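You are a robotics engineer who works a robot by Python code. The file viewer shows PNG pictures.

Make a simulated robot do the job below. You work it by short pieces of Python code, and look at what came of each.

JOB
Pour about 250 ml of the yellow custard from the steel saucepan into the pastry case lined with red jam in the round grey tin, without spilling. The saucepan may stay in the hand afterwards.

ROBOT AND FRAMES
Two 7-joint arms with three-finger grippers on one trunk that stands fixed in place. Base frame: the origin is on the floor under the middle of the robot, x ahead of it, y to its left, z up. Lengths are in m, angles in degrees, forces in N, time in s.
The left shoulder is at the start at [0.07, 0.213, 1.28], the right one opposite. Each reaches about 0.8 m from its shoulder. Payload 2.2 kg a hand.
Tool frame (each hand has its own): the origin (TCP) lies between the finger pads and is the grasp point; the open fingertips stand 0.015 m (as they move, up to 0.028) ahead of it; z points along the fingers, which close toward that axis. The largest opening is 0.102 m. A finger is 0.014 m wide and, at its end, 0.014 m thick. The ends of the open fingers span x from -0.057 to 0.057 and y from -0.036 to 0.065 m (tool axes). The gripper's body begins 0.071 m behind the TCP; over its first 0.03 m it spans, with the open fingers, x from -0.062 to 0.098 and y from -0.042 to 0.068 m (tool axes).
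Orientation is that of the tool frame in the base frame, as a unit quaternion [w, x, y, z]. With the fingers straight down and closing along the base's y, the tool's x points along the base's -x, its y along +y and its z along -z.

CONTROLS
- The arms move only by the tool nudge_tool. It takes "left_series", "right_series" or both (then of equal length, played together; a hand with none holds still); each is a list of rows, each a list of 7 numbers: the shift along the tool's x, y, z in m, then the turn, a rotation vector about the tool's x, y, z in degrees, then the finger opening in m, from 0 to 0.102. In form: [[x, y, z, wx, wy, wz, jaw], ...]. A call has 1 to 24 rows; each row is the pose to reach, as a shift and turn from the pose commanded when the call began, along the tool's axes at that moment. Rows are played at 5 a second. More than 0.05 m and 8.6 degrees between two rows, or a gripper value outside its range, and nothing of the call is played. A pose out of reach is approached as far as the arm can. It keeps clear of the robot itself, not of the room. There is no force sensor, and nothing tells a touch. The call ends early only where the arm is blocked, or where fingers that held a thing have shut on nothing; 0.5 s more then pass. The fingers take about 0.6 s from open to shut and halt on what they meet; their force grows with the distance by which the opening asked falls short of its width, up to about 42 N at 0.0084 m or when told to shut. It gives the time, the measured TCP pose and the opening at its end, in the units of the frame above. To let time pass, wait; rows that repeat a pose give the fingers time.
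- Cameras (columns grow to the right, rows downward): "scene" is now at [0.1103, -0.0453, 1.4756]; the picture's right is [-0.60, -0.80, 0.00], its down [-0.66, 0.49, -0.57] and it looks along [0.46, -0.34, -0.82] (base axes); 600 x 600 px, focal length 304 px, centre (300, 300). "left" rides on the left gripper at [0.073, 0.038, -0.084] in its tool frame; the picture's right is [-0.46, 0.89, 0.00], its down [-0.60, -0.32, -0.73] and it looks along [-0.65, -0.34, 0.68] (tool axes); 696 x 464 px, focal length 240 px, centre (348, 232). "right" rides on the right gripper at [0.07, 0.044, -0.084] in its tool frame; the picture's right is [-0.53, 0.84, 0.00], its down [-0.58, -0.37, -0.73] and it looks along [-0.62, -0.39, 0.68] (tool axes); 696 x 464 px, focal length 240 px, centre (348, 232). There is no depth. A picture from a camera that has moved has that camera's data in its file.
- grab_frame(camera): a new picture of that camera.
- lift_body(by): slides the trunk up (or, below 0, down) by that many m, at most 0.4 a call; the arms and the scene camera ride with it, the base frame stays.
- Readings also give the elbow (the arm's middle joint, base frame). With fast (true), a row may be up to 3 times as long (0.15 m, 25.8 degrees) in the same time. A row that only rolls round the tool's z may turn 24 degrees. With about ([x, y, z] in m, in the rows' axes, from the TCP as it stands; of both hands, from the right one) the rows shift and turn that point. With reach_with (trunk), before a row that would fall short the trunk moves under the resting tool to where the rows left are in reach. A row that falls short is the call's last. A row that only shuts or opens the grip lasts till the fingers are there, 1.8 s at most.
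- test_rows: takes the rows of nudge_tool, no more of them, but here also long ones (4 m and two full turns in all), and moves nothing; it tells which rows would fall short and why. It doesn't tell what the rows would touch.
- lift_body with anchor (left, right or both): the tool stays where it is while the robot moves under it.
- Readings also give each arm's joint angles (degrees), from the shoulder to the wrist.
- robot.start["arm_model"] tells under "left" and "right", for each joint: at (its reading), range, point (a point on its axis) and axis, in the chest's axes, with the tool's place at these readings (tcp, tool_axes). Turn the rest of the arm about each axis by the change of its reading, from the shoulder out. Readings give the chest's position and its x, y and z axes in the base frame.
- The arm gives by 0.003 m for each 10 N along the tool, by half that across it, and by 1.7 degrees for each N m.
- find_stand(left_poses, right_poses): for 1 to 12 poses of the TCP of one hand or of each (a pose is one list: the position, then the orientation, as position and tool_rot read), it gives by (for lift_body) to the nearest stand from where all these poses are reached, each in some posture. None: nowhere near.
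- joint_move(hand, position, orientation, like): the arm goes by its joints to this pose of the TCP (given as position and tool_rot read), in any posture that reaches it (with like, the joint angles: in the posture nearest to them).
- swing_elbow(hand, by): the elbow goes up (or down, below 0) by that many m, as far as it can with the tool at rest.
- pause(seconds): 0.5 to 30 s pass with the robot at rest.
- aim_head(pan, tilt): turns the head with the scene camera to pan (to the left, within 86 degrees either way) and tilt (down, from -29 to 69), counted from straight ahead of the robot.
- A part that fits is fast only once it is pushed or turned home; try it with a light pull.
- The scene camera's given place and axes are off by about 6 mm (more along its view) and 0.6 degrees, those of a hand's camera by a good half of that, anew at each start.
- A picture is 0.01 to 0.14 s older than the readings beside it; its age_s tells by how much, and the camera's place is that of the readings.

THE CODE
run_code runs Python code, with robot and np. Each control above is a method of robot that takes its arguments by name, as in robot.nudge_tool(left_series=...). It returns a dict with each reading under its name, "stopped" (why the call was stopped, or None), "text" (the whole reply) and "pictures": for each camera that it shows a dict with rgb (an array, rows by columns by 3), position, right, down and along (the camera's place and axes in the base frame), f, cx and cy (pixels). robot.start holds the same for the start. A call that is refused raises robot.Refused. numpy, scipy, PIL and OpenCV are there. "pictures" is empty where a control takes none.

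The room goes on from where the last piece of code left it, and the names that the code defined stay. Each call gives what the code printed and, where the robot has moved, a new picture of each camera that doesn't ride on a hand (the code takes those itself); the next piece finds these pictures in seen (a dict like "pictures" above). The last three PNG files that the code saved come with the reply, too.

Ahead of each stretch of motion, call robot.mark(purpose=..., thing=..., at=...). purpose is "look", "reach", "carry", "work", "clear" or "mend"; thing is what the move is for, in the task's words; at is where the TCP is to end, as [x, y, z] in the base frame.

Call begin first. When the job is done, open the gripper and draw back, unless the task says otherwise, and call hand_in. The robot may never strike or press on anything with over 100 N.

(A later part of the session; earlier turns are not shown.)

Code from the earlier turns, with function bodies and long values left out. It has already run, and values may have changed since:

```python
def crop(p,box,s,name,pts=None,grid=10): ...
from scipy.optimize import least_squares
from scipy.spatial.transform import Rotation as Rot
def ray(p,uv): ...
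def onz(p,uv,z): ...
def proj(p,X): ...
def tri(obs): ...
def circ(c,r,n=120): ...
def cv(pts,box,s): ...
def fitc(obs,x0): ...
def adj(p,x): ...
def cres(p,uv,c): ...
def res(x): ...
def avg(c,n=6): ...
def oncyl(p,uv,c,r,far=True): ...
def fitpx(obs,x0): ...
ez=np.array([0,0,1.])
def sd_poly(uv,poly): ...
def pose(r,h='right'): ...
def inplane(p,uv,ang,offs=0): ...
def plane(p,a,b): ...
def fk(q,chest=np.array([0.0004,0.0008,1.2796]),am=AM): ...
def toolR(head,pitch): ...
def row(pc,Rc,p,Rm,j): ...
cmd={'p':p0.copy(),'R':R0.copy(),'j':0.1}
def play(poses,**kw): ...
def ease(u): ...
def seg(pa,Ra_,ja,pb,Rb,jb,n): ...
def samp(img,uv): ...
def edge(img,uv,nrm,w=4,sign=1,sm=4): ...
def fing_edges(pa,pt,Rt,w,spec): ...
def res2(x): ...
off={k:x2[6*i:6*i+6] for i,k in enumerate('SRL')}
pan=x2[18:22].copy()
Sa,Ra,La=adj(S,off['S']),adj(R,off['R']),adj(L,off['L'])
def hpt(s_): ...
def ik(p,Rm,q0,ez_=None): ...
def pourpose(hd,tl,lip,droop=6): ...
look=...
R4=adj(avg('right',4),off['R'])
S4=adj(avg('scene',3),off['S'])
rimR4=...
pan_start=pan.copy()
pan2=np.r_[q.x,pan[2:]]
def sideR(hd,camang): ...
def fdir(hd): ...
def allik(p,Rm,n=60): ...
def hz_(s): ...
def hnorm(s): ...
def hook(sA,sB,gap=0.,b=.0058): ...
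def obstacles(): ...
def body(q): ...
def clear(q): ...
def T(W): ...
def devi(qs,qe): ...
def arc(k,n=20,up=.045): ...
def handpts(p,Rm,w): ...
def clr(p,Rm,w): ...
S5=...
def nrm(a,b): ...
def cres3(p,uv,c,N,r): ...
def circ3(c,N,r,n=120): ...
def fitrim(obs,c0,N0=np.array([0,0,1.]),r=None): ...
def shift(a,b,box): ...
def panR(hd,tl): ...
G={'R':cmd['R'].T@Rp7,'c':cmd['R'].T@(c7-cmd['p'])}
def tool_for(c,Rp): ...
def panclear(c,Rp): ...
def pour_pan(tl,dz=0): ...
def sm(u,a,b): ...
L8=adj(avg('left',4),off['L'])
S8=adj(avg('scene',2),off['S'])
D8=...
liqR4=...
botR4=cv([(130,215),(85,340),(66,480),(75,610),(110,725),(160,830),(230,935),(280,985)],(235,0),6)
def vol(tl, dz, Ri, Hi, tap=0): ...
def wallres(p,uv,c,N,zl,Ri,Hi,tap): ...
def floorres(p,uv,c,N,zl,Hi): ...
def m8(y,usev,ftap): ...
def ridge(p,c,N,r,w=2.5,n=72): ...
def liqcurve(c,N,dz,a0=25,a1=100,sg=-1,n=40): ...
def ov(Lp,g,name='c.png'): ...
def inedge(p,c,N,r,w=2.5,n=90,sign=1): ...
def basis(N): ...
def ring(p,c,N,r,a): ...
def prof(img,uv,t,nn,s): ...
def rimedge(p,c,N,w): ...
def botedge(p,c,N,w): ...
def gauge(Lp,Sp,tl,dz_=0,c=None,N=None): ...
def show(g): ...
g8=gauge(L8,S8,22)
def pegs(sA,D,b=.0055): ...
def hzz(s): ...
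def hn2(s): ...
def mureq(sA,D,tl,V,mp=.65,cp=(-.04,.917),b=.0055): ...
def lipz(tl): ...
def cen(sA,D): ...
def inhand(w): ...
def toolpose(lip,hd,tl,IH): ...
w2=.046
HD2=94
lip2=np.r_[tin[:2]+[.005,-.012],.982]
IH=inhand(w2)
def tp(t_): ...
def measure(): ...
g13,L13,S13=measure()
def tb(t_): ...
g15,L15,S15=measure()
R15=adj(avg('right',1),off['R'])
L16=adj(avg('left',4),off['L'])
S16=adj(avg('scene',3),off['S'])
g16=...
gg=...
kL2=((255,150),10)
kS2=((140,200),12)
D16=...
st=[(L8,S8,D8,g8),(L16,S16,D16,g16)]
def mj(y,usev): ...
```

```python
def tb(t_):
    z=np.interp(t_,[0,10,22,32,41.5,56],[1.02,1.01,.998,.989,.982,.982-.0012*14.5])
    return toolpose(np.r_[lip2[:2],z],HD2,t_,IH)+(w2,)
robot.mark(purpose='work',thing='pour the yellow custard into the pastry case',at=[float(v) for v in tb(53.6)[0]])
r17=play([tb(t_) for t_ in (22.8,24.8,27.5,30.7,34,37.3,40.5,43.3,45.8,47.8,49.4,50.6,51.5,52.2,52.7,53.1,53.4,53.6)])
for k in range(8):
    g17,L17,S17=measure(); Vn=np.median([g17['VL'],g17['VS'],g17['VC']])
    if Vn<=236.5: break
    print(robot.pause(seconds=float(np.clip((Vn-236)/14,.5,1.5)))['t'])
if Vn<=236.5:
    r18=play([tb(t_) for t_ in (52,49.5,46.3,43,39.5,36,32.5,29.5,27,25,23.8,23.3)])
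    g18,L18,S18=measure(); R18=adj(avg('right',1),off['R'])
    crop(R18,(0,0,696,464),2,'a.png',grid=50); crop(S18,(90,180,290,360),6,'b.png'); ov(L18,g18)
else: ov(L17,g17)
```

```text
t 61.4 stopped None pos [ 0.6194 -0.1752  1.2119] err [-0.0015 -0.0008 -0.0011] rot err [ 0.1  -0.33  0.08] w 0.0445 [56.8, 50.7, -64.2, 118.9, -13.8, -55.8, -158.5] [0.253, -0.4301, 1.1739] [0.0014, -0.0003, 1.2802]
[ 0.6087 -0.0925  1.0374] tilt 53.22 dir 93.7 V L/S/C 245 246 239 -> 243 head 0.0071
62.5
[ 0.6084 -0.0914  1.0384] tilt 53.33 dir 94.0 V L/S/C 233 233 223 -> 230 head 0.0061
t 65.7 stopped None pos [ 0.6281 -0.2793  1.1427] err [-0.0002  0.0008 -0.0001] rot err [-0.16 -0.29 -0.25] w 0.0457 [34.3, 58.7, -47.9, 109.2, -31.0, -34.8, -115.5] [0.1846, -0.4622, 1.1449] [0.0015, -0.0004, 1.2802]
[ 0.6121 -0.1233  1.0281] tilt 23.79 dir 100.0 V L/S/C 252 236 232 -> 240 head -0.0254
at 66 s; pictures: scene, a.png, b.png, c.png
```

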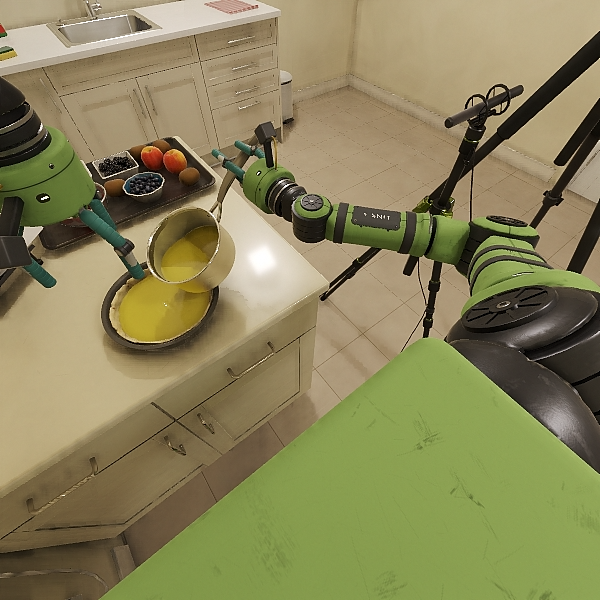

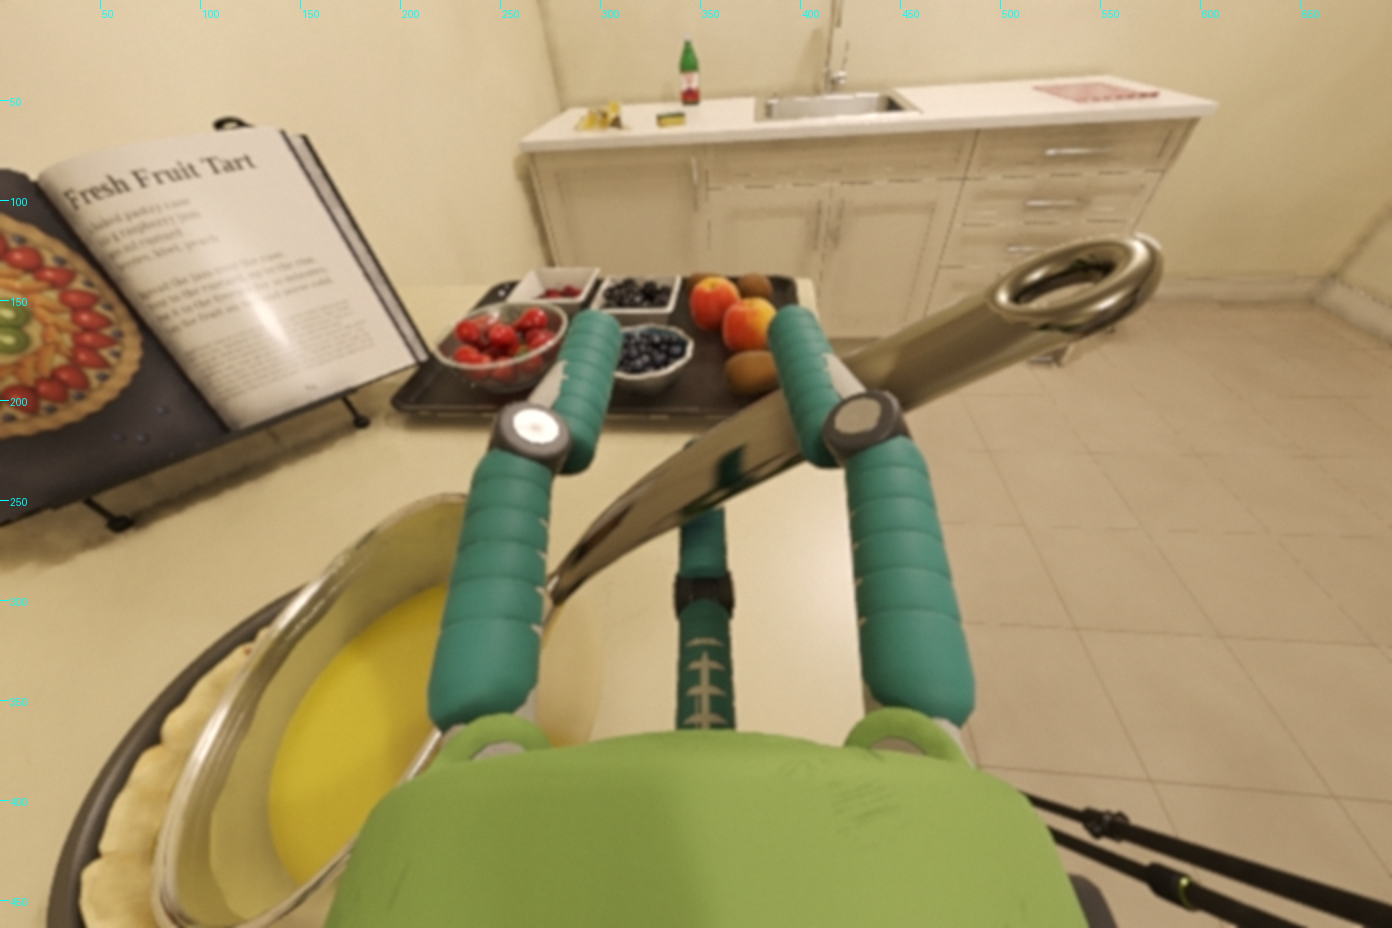

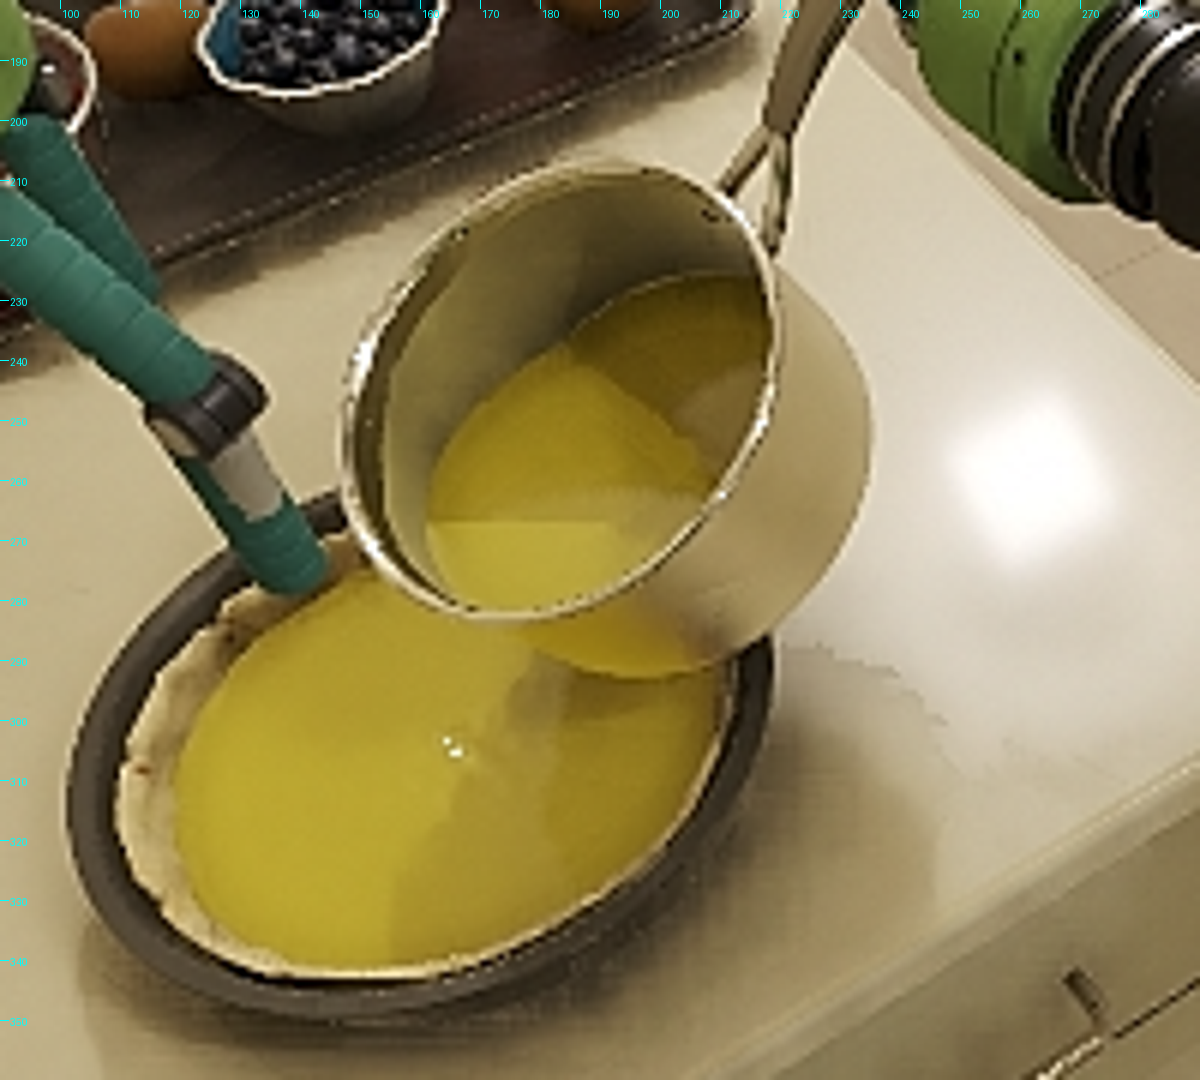

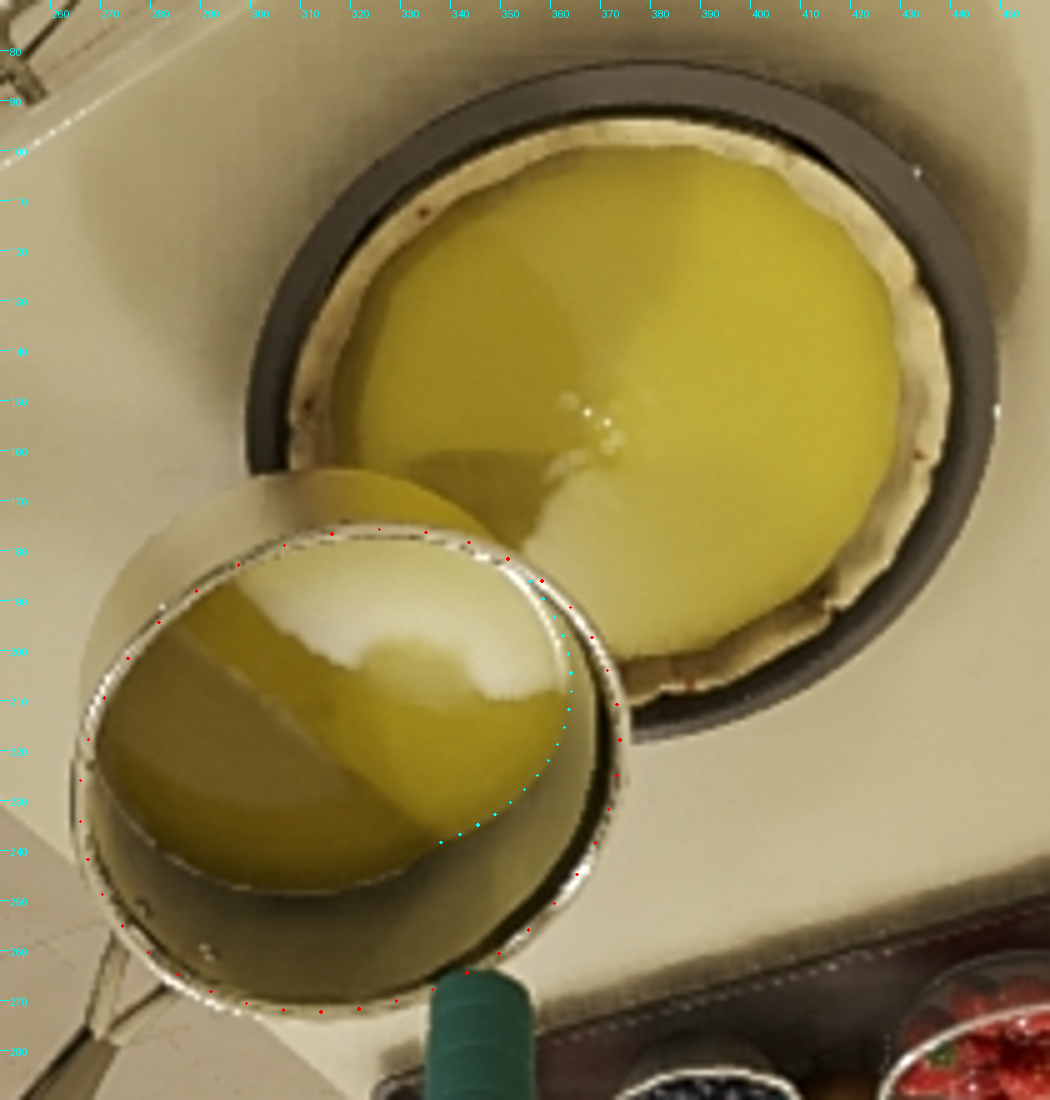

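```python
def setG(g):
    N=g['N']; fx=g['c']-(cmd['p']-.003*cmd['R'][:,2]); fx=fx-(fx@N)*N; fx/=np.linalg.norm(fx); Rp=np.c_[fx,np.cross(N,fx),N]
    G['R']=cmd['R'].T@Rp; G['c']=cmd['R'].T@(g['c']-cmd['p']); return Rp
Rp18=setG(g18); e18=Rot.from_matrix(Rp18).as_euler('ZYX',degrees=True); print(e18)
cT=np.r_[pan_start[:2]+[.006,.006],pan_start[2]]; hdT=42.
back=[]
for i in range(1,25):
    u=i/24; a=sm(u,0,.45); h=sm(u,.15,.9)
    Rp=Rot.from_euler('ZYX',[e18[0]+(hdT-e18[0])*h,e18[1]*(1-a)-.5*a,e18[2]*(1-a)],degrees=True).as_matrix()
    c=np.r_[g18['c'][:2]+(cT[:2]-g18['c'][:2])*h,g18['c'][2]+(1.015-g18['c'][2])*a+(cT[2]+.012-1.015)*sm(u,.58,1)]
    back.append(tool_for(c,Rp)+(w2,)); print(i,back[-1][0].round(3),round(panclear(c,Rp),3),end=' | ')
t=robot.test_rows(right_series=[row(cmd['p'],cmd['R'],*a) for a in back])['text']; print(t)
if 'every row' in t:
    robot.mark(purpose='carry',thing='steel saucepan',at=[float(v) for v in back[-1][0]-.012*ez])
    r19=play(back)
    R19,S19,L19=look(); cE=cT+.012*ez
    crop(R19,(0,0,696,464),2,'a.png',grid=50)
    crop(S19,(220,200,440,350),6,'b.png',pts=[('red',proj(S19,circ(cE,pan[3],40)))])
    crop(L19,(40,80,320,260),4,'c.png',pts=[('red',proj(L19,circ(cE,pan[3],40)))])
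```

```text
[95.2871 23.7162 -1.8886]
1 [ 0.628 -0.281  1.141] 0.022 | 2 [ 0.629 -0.284  1.136] 0.022 | 3 [ 0.629 -0.288  1.128] 0.024 | 4 [ 0.63  -0.294  1.118] 0.024 | 5 [ 0.627 -0.301  1.106] 0.024 | 6 [ 0.62  -0.312  1.093] 0.025 | 7 [ 0.609 -0.324  1.08 ] 0.026 | 8 [ 0.595 -0.336  1.07 ] 0.027 | 9 [ 0.577 -0.35   1.061] 0.028 | 10 [ 0.557 -0.363  1.056] 0.029 | 11 [ 0.535 -0.375  1.055] 0.029 | 12 [ 0.512 -0.386  1.055] 0.029 | 13 [ 0.489 -0.397  1.055] 0.029 | 14 [ 0.467 -0.406  1.055] 0.029 | 15 [ 0.447 -0.414  1.053] 0.073 | 16 [ 0.428 -0.42   1.049] 0.069 | 17 [ 0.412 -0.425  1.043] 0.063 | 18 [ 0.399 -0.429  1.036] 0.056 | 19 [ 0.389 -0.432  1.027] 0.047 | 20 [ 0.382 -0.434  1.019] 0.039 | 21 [ 0.379 -0.434  1.012] 0.031 | 22 [ 0.378 -0.435  1.006] 0.025 | 23 [ 0.378 -0.435  1.002] 0.022 | 24 [ 0.378 -0.435  1.   ] 0.02 | every row is in reach
t 71.4 stopped None pos [ 0.3756 -0.4336  1.0001] err [-0.0023  0.001  -0.0004] rot err [-0.06  0.11 -0.2 ] w 0.0461 [-19.8, 51.3, -26.9, 122.1, -59.6, -90.9, -81.3] [0.0283, -0.4405, 1.0851] [0.0012, -0.0007, 1.28]
at 71 s; pictures: scene, a.png, b.png, c.png
```

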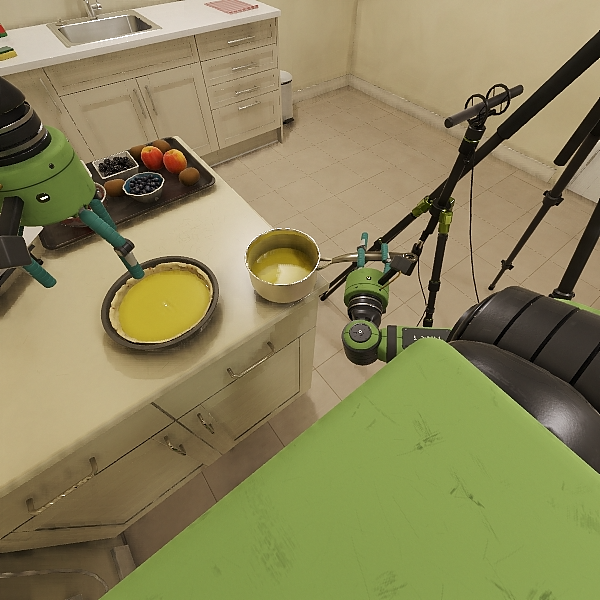

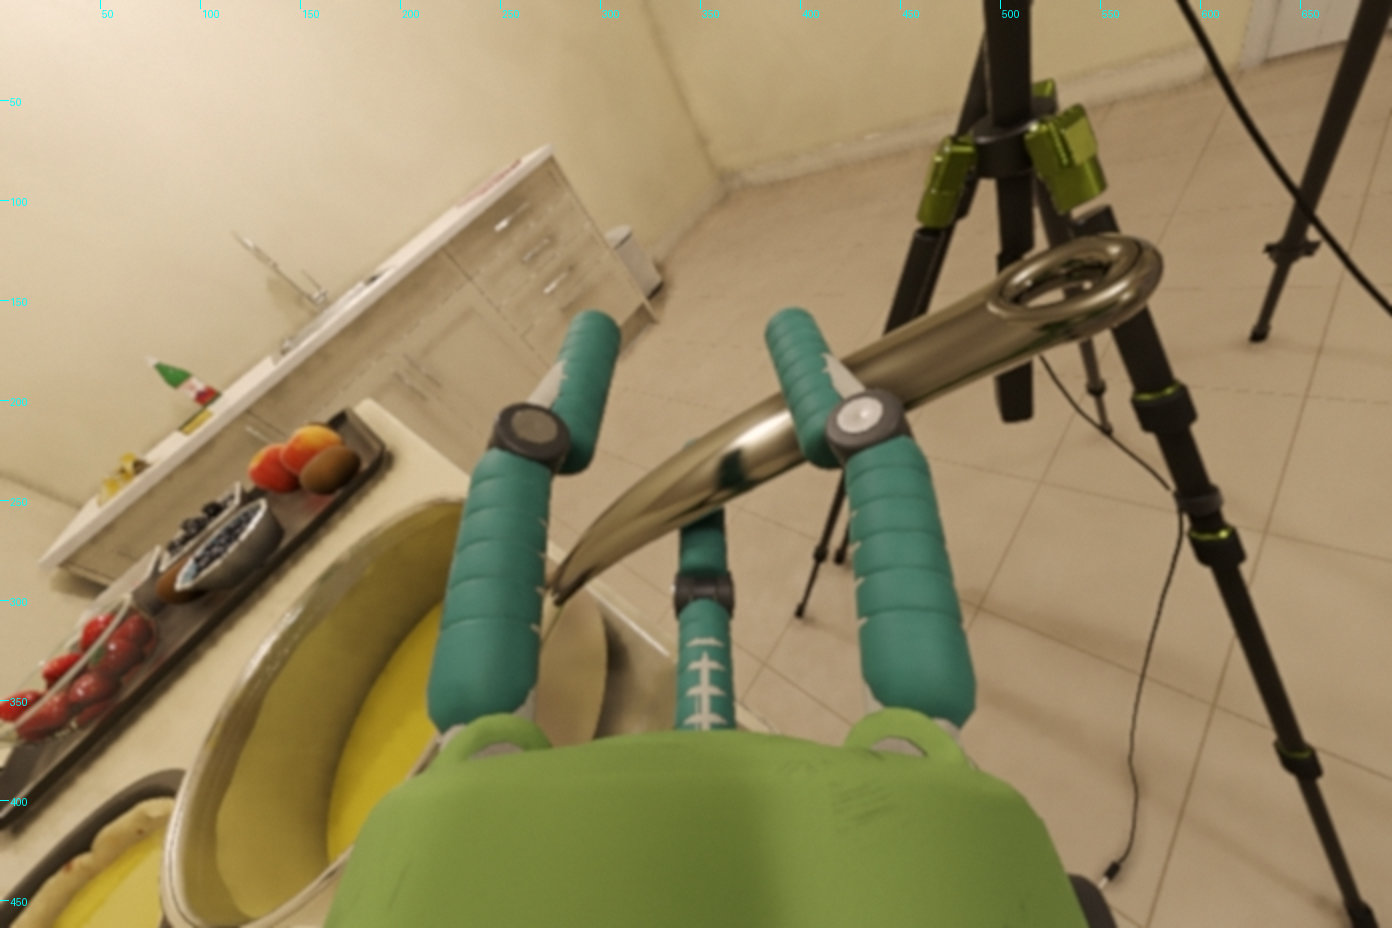

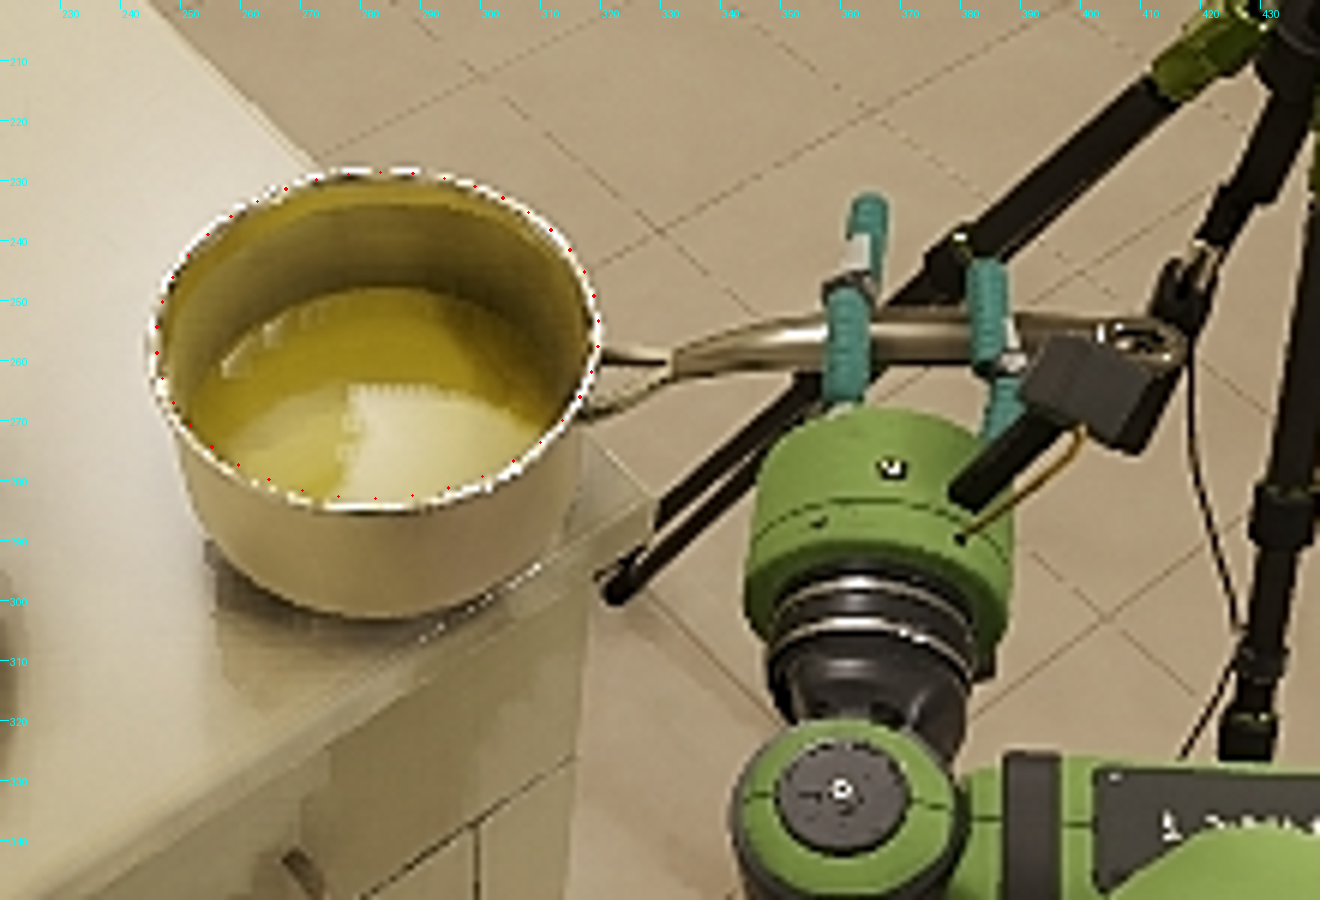

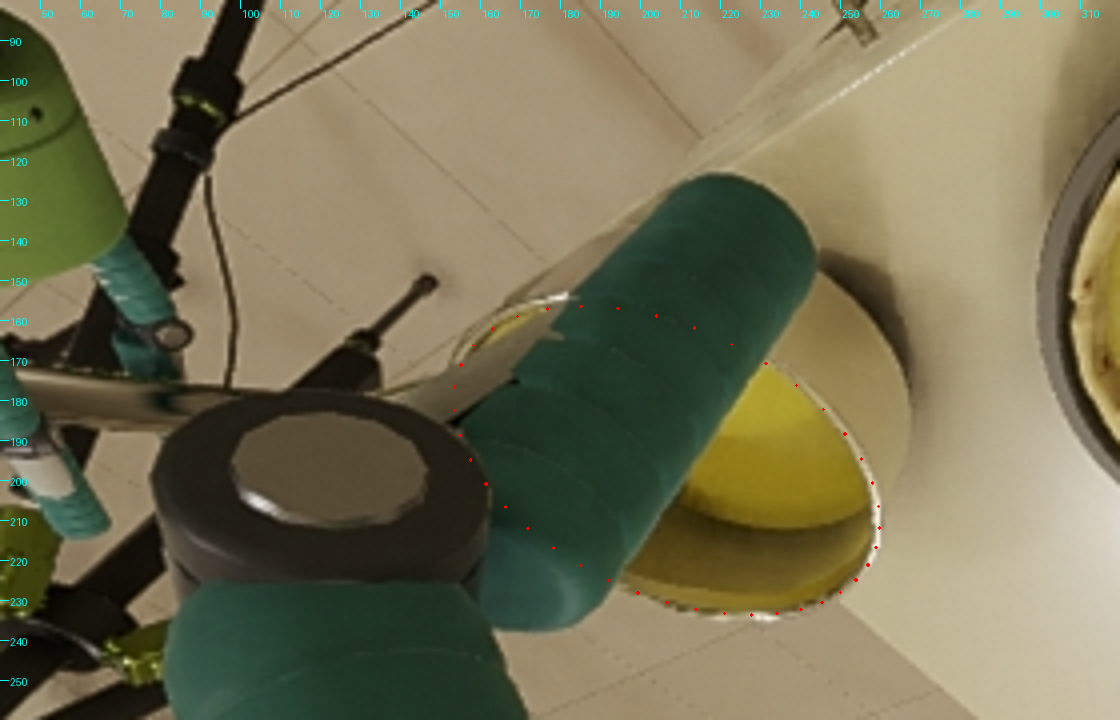

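```python
hd0=42.3; f0=fdir(hd0); e0=np.array([f0[1],-f0[0],0]); pan2=np.r_[cT,pan[3]]
zt=cmd['R'][:,2]; hdt=np.degrees(np.arctan2(zt[1],zt[0]))+90; angc=np.degrees(np.arctan2(cmd['R'][2,0],cmd['R'][:,0]@fdir(hdt)))+30
po,ango,wo,_=hook(.157,.238,.009)
print('now',cmd['p'],hdt,angc,zt,'nominal',hook(.173,.22),'open',po,ango,wo)
pd=cmd['p']-.0135*ez; Rd=cmd['R']@Rot.from_euler('z',-2.5,degrees=True).as_matrix()
print('unloaded ang',np.degrees(np.arctan2(Rd[2,0],Rd[:,0]@fdir(hdt)))+30)
ps=[(cmd['p']+(pd-cmd['p'])*sm(i/7,0,.9),cmd['R']@Rot.from_euler('z',-2.5*sm(i/7,.6,1),degrees=True).as_matrix(),w2) for i in range(1,8)]
po=po+((pd-po)@e0)*e0
ps+=seg(pd,Rd,w2,po,sideR(hdt,ango),wo,4)
assert np.linalg.norm(po-pd)<.015 and abs(ango-angc)<9
assert np.degrees(np.arctan2(Rd[2,0],Rd[:,0]@fdir(hdt)))+30<angc
robot.mark(purpose='carry',thing='steel saucepan',at=[float(v) for v in pd])
play(ps[:7])
robot.mark(purpose='clear',thing='steel saucepan',at=[float(v) for v in po-.08*e0])
r20=play(ps[7:])
R20,S20,L20=look()
crop(R20,(0,0,696,464),2,'a.png',grid=50)
crop(S20,(220,200,440,350),6,'b.png',pts=[('red',proj(S20,circ(cT,pan[3],40)))])
crop(L20,(0,80,320,260),4,'c.png',pts=[('red',proj(L20,circ(cT,pan[3],40)))])
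```

```text
now [ 0.3779 -0.4346  1.0005] 41.37700467375356 115.82073108750352 [ 0.661  -0.7503  0.0108] nominal (array([ 0.379 , -0.431 ,  0.9893]), np.float64(112.39208033780056), np.float64(0.04547451155076411), np.float64(0.05375810393047229)) open [ 0.3823 -0.4279  0.9972] 111.88823737795042 0.08914811102262832
unloaded ang 113.32058699262994
t 73.1 stopped None pos [ 0.3764 -0.4345  0.9886] err [-0.0015  0.0001  0.0016] rot err [-0.28  0.2   1.28] w 0.0447 [-19.0, 50.0, -27.9, 119.3, -60.6, -90.3, -81.0] [0.025, -0.4382, 1.0762] [-0.0, 0.0002, 1.2799]
t 75.0 stopped None pos [ 0.3811 -0.4296  0.9965] err [-0.0026 -0.0002 -0.0007] rot err [ 0.25  0.06 -0.06] w 0.0869 [-17.7, 50.2, -27.9, 120.9, -58.8, -90.4, -85.9] [0.0315, -0.439, 1.078] [0.0007, 0.0008, 1.2807]
at 75 s; pictures: scene, a.png, b.png, c.png
```

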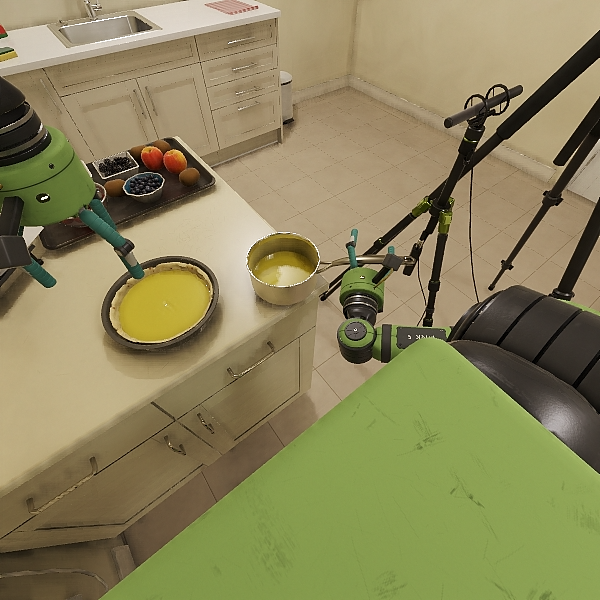

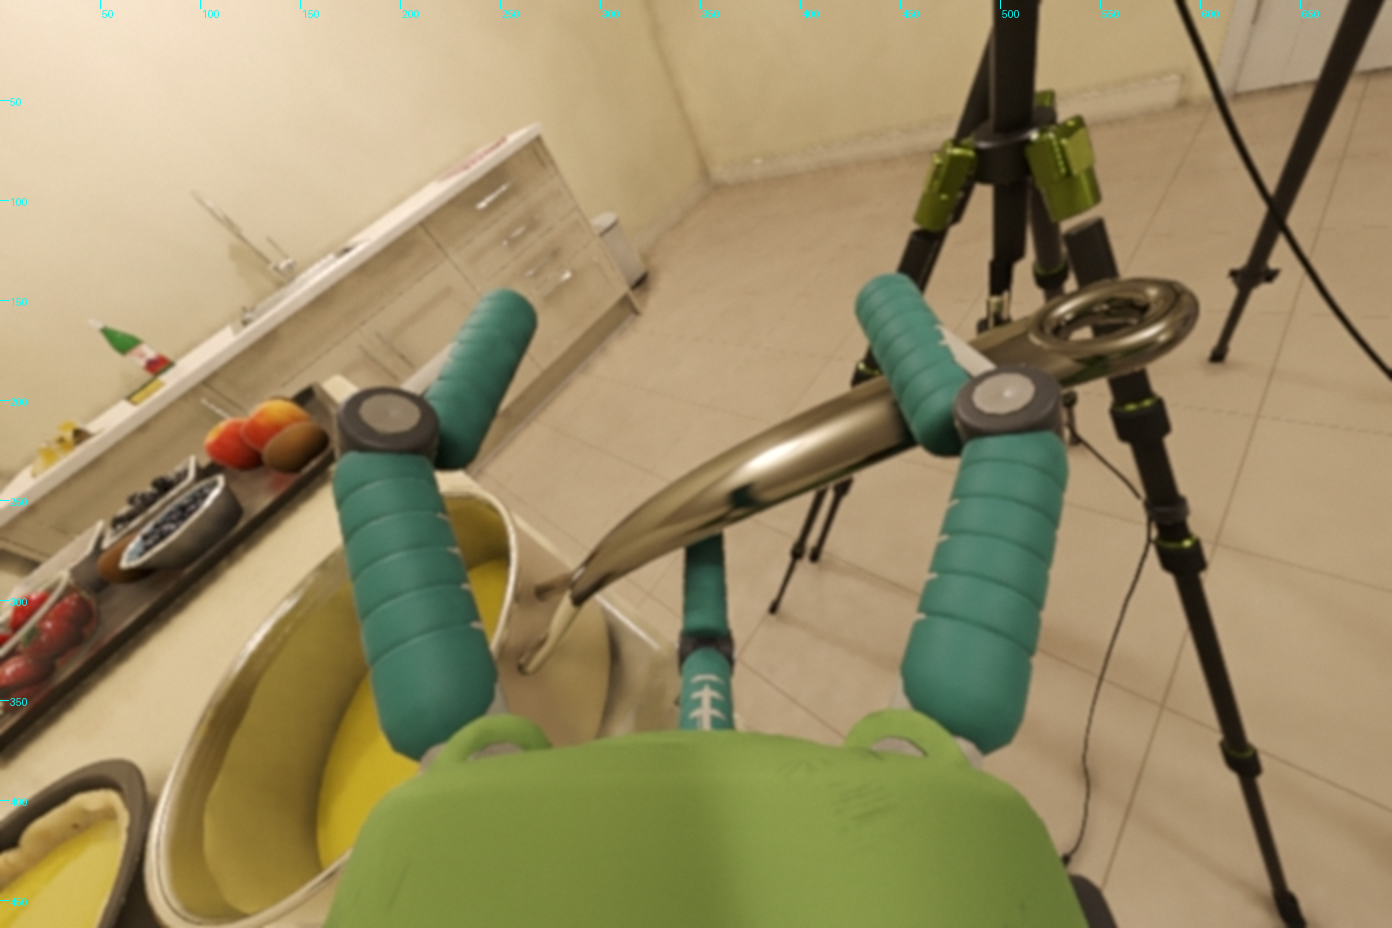

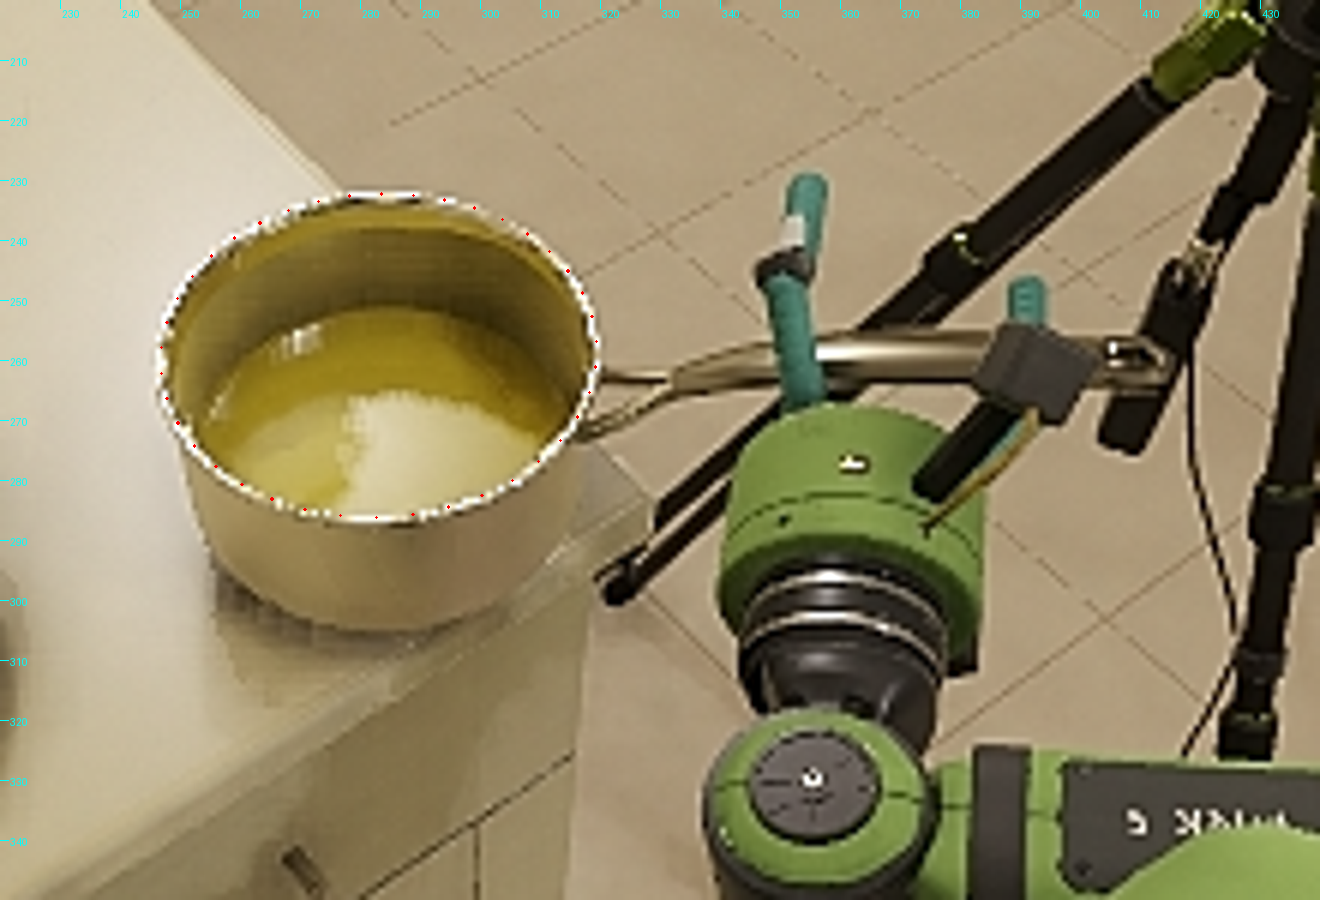

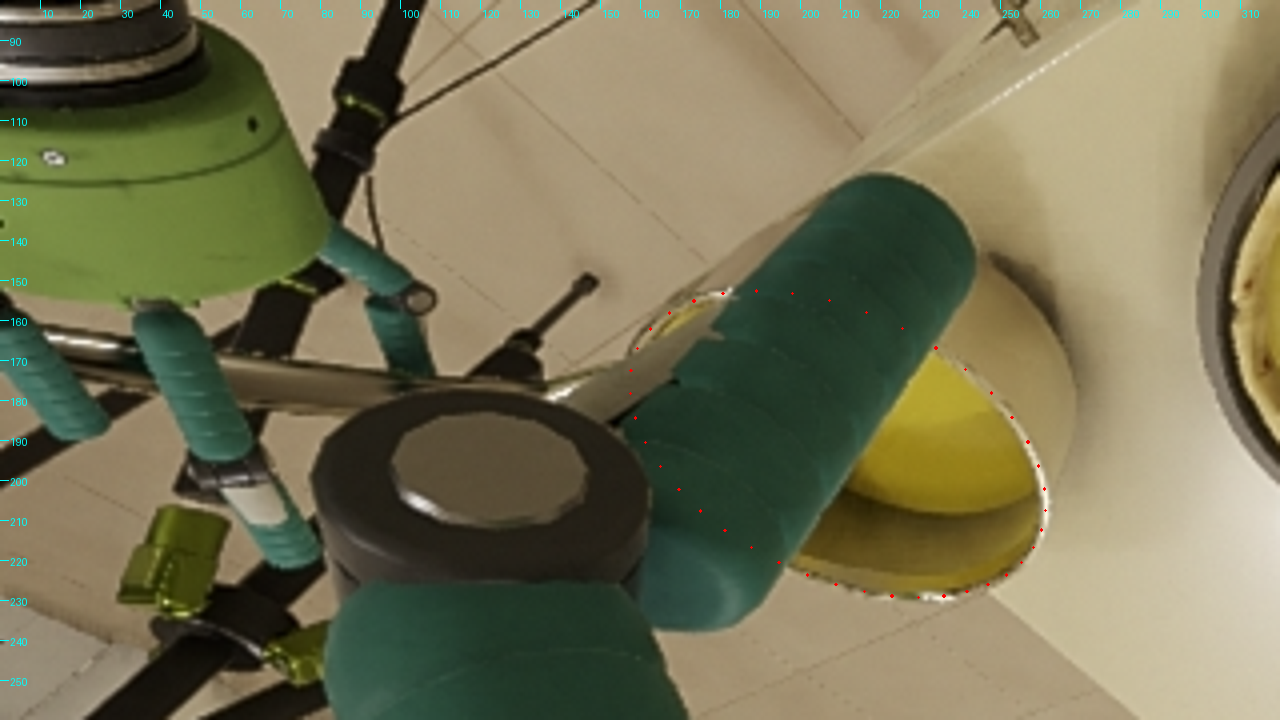

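```python
pe=cmd['p']-.095*cmd['R'][:,2]
ps=seg(cmd['p'],cmd['R'],wo,pe,cmd['R'],wo,7)
t=robot.test_rows(right_series=[row(cmd['p'],cmd['R'],*a) for a in ps])['text']; print(t)
if 'every row' in t:
    robot.mark(purpose='clear',thing='steel saucepan',at=[float(v) for v in pe])
    r21=play(ps)
    R21=adj(avg('right',3),off['R']);S21=adj(avg('scene',3),off['S']);L21=adj(avg('left',3),off['L'])
    crop(R21,(0,0,696,464),2,'a.png',grid=50)
    crop(S21,(80,200,440,380),4,'b.png')
    crop(L21,(130,50,480,260),4,'c.png')
    def level(p,c):
        c=np.array(c[:3],float)
        for w in (3,2):
            u=rimedge(p,c,ez,w); c[:2]=least_squares(lambda v:cres3(p,u,np.r_[v,c[2]],ez,.0828)/.5,c[:2],x_scale=.001,loss='soft_l1').x
        D=np.arange(.04,.068,.0001); img=p['rgbf'][...,0]-.7*p['rgbf'][...,2]; sc=[]
        for d in D:
            uv,t_,nn=ring(p,c-d*ez,ez,.0814,np.arange(145,216,2.)); sc.append((samp(img,uv-.6*nn)-samp(img,uv+.6*nn)).mean())
        sc=np.array(sc); m=np.clip(sc-.7*sc.max(),0,None); return m@D/m.sum()
    d0=[level(Sa,pan_start),level(S4,[.4992,-.3174,.9486]),level(S5,[.4992,-.3174,.9486])]; d1=[level(S20,cT),level(S21,cT)]
    print(d0,d1,'poured ml',(np.mean(d1)-np.mean(d0))*np.pi*.0814**2*1e6)
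```

```text
every row is in reach
t 76.8 stopped None pos [ 0.321  -0.3557  0.9941] err [ 0.0001  0.0024 -0.0031] rot err [ 0.15 -0.06 -0.02] w 0.0869 [-24.7, 40.5, -34.6, 128.4, -74.8, -96.8, -92.1] [-0.0076, -0.398, 1.0514] [-0.0001, 0.0008, 1.2788]
[np.float64(0.051844196935932306), np.float64(0.051671303581228456), np.float64(0.051756420506411084)] [np.float64(0.0639760581777476), np.float64(0.06318098960884248)] poured ml 246.0712457702606
at 77 s; pictures: scene, a.png, b.png, c.png
```

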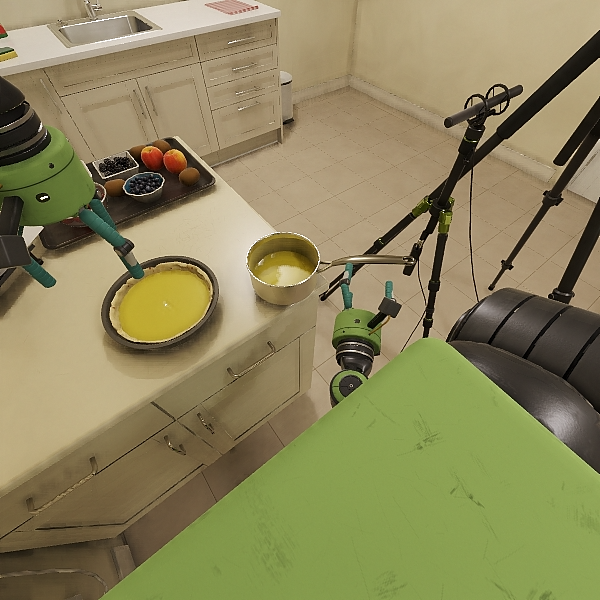

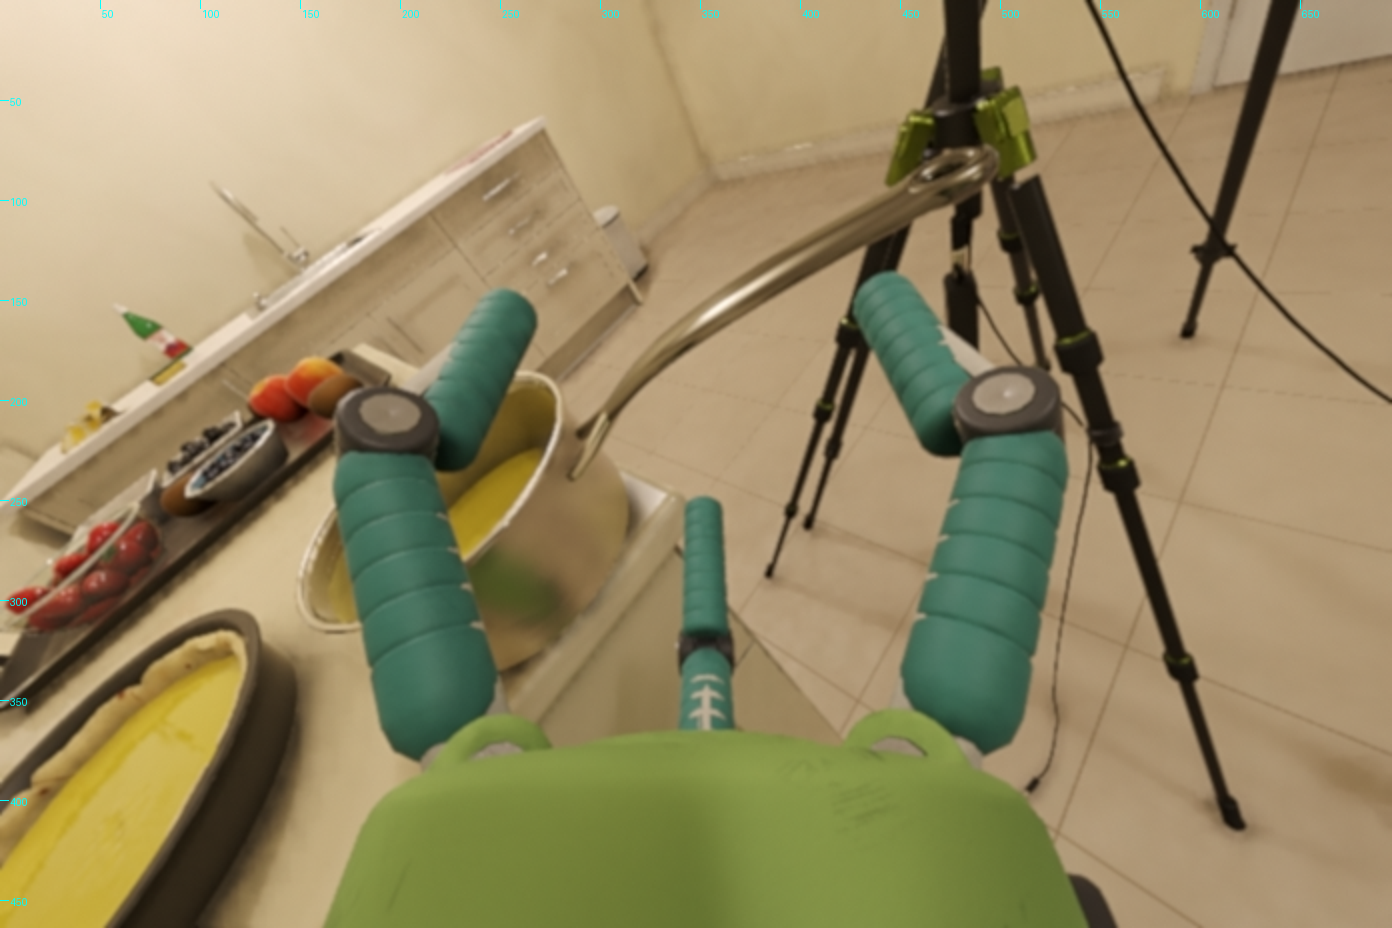

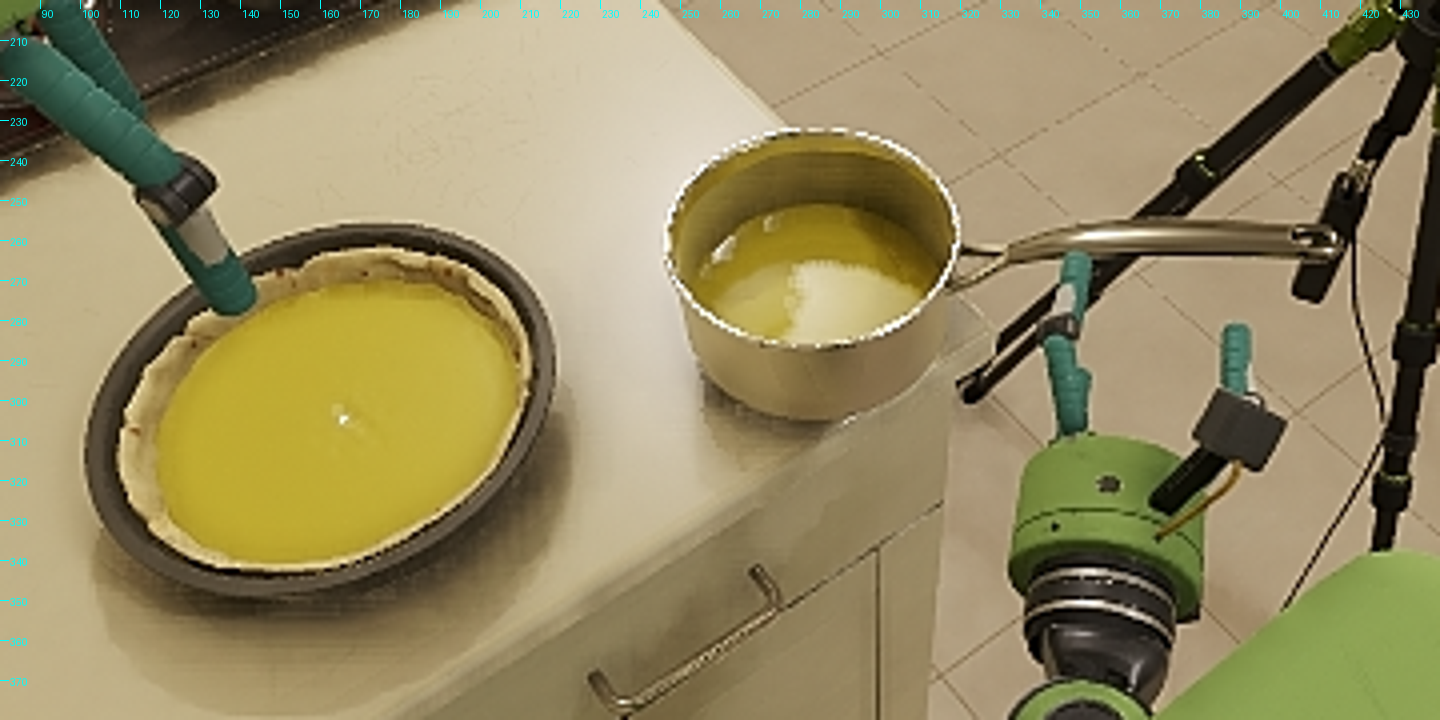

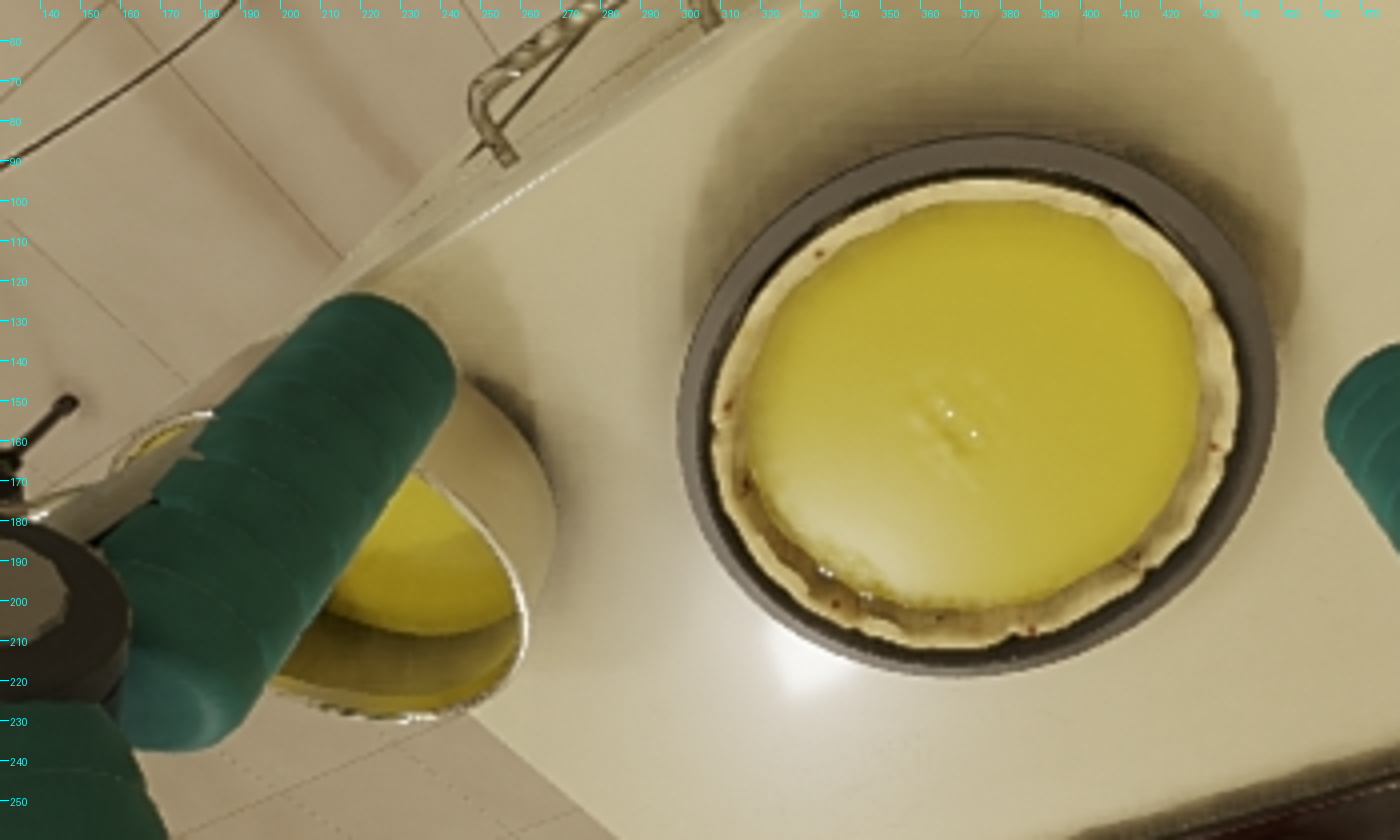

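Request:
hand_in()

```text
Handed in.
```

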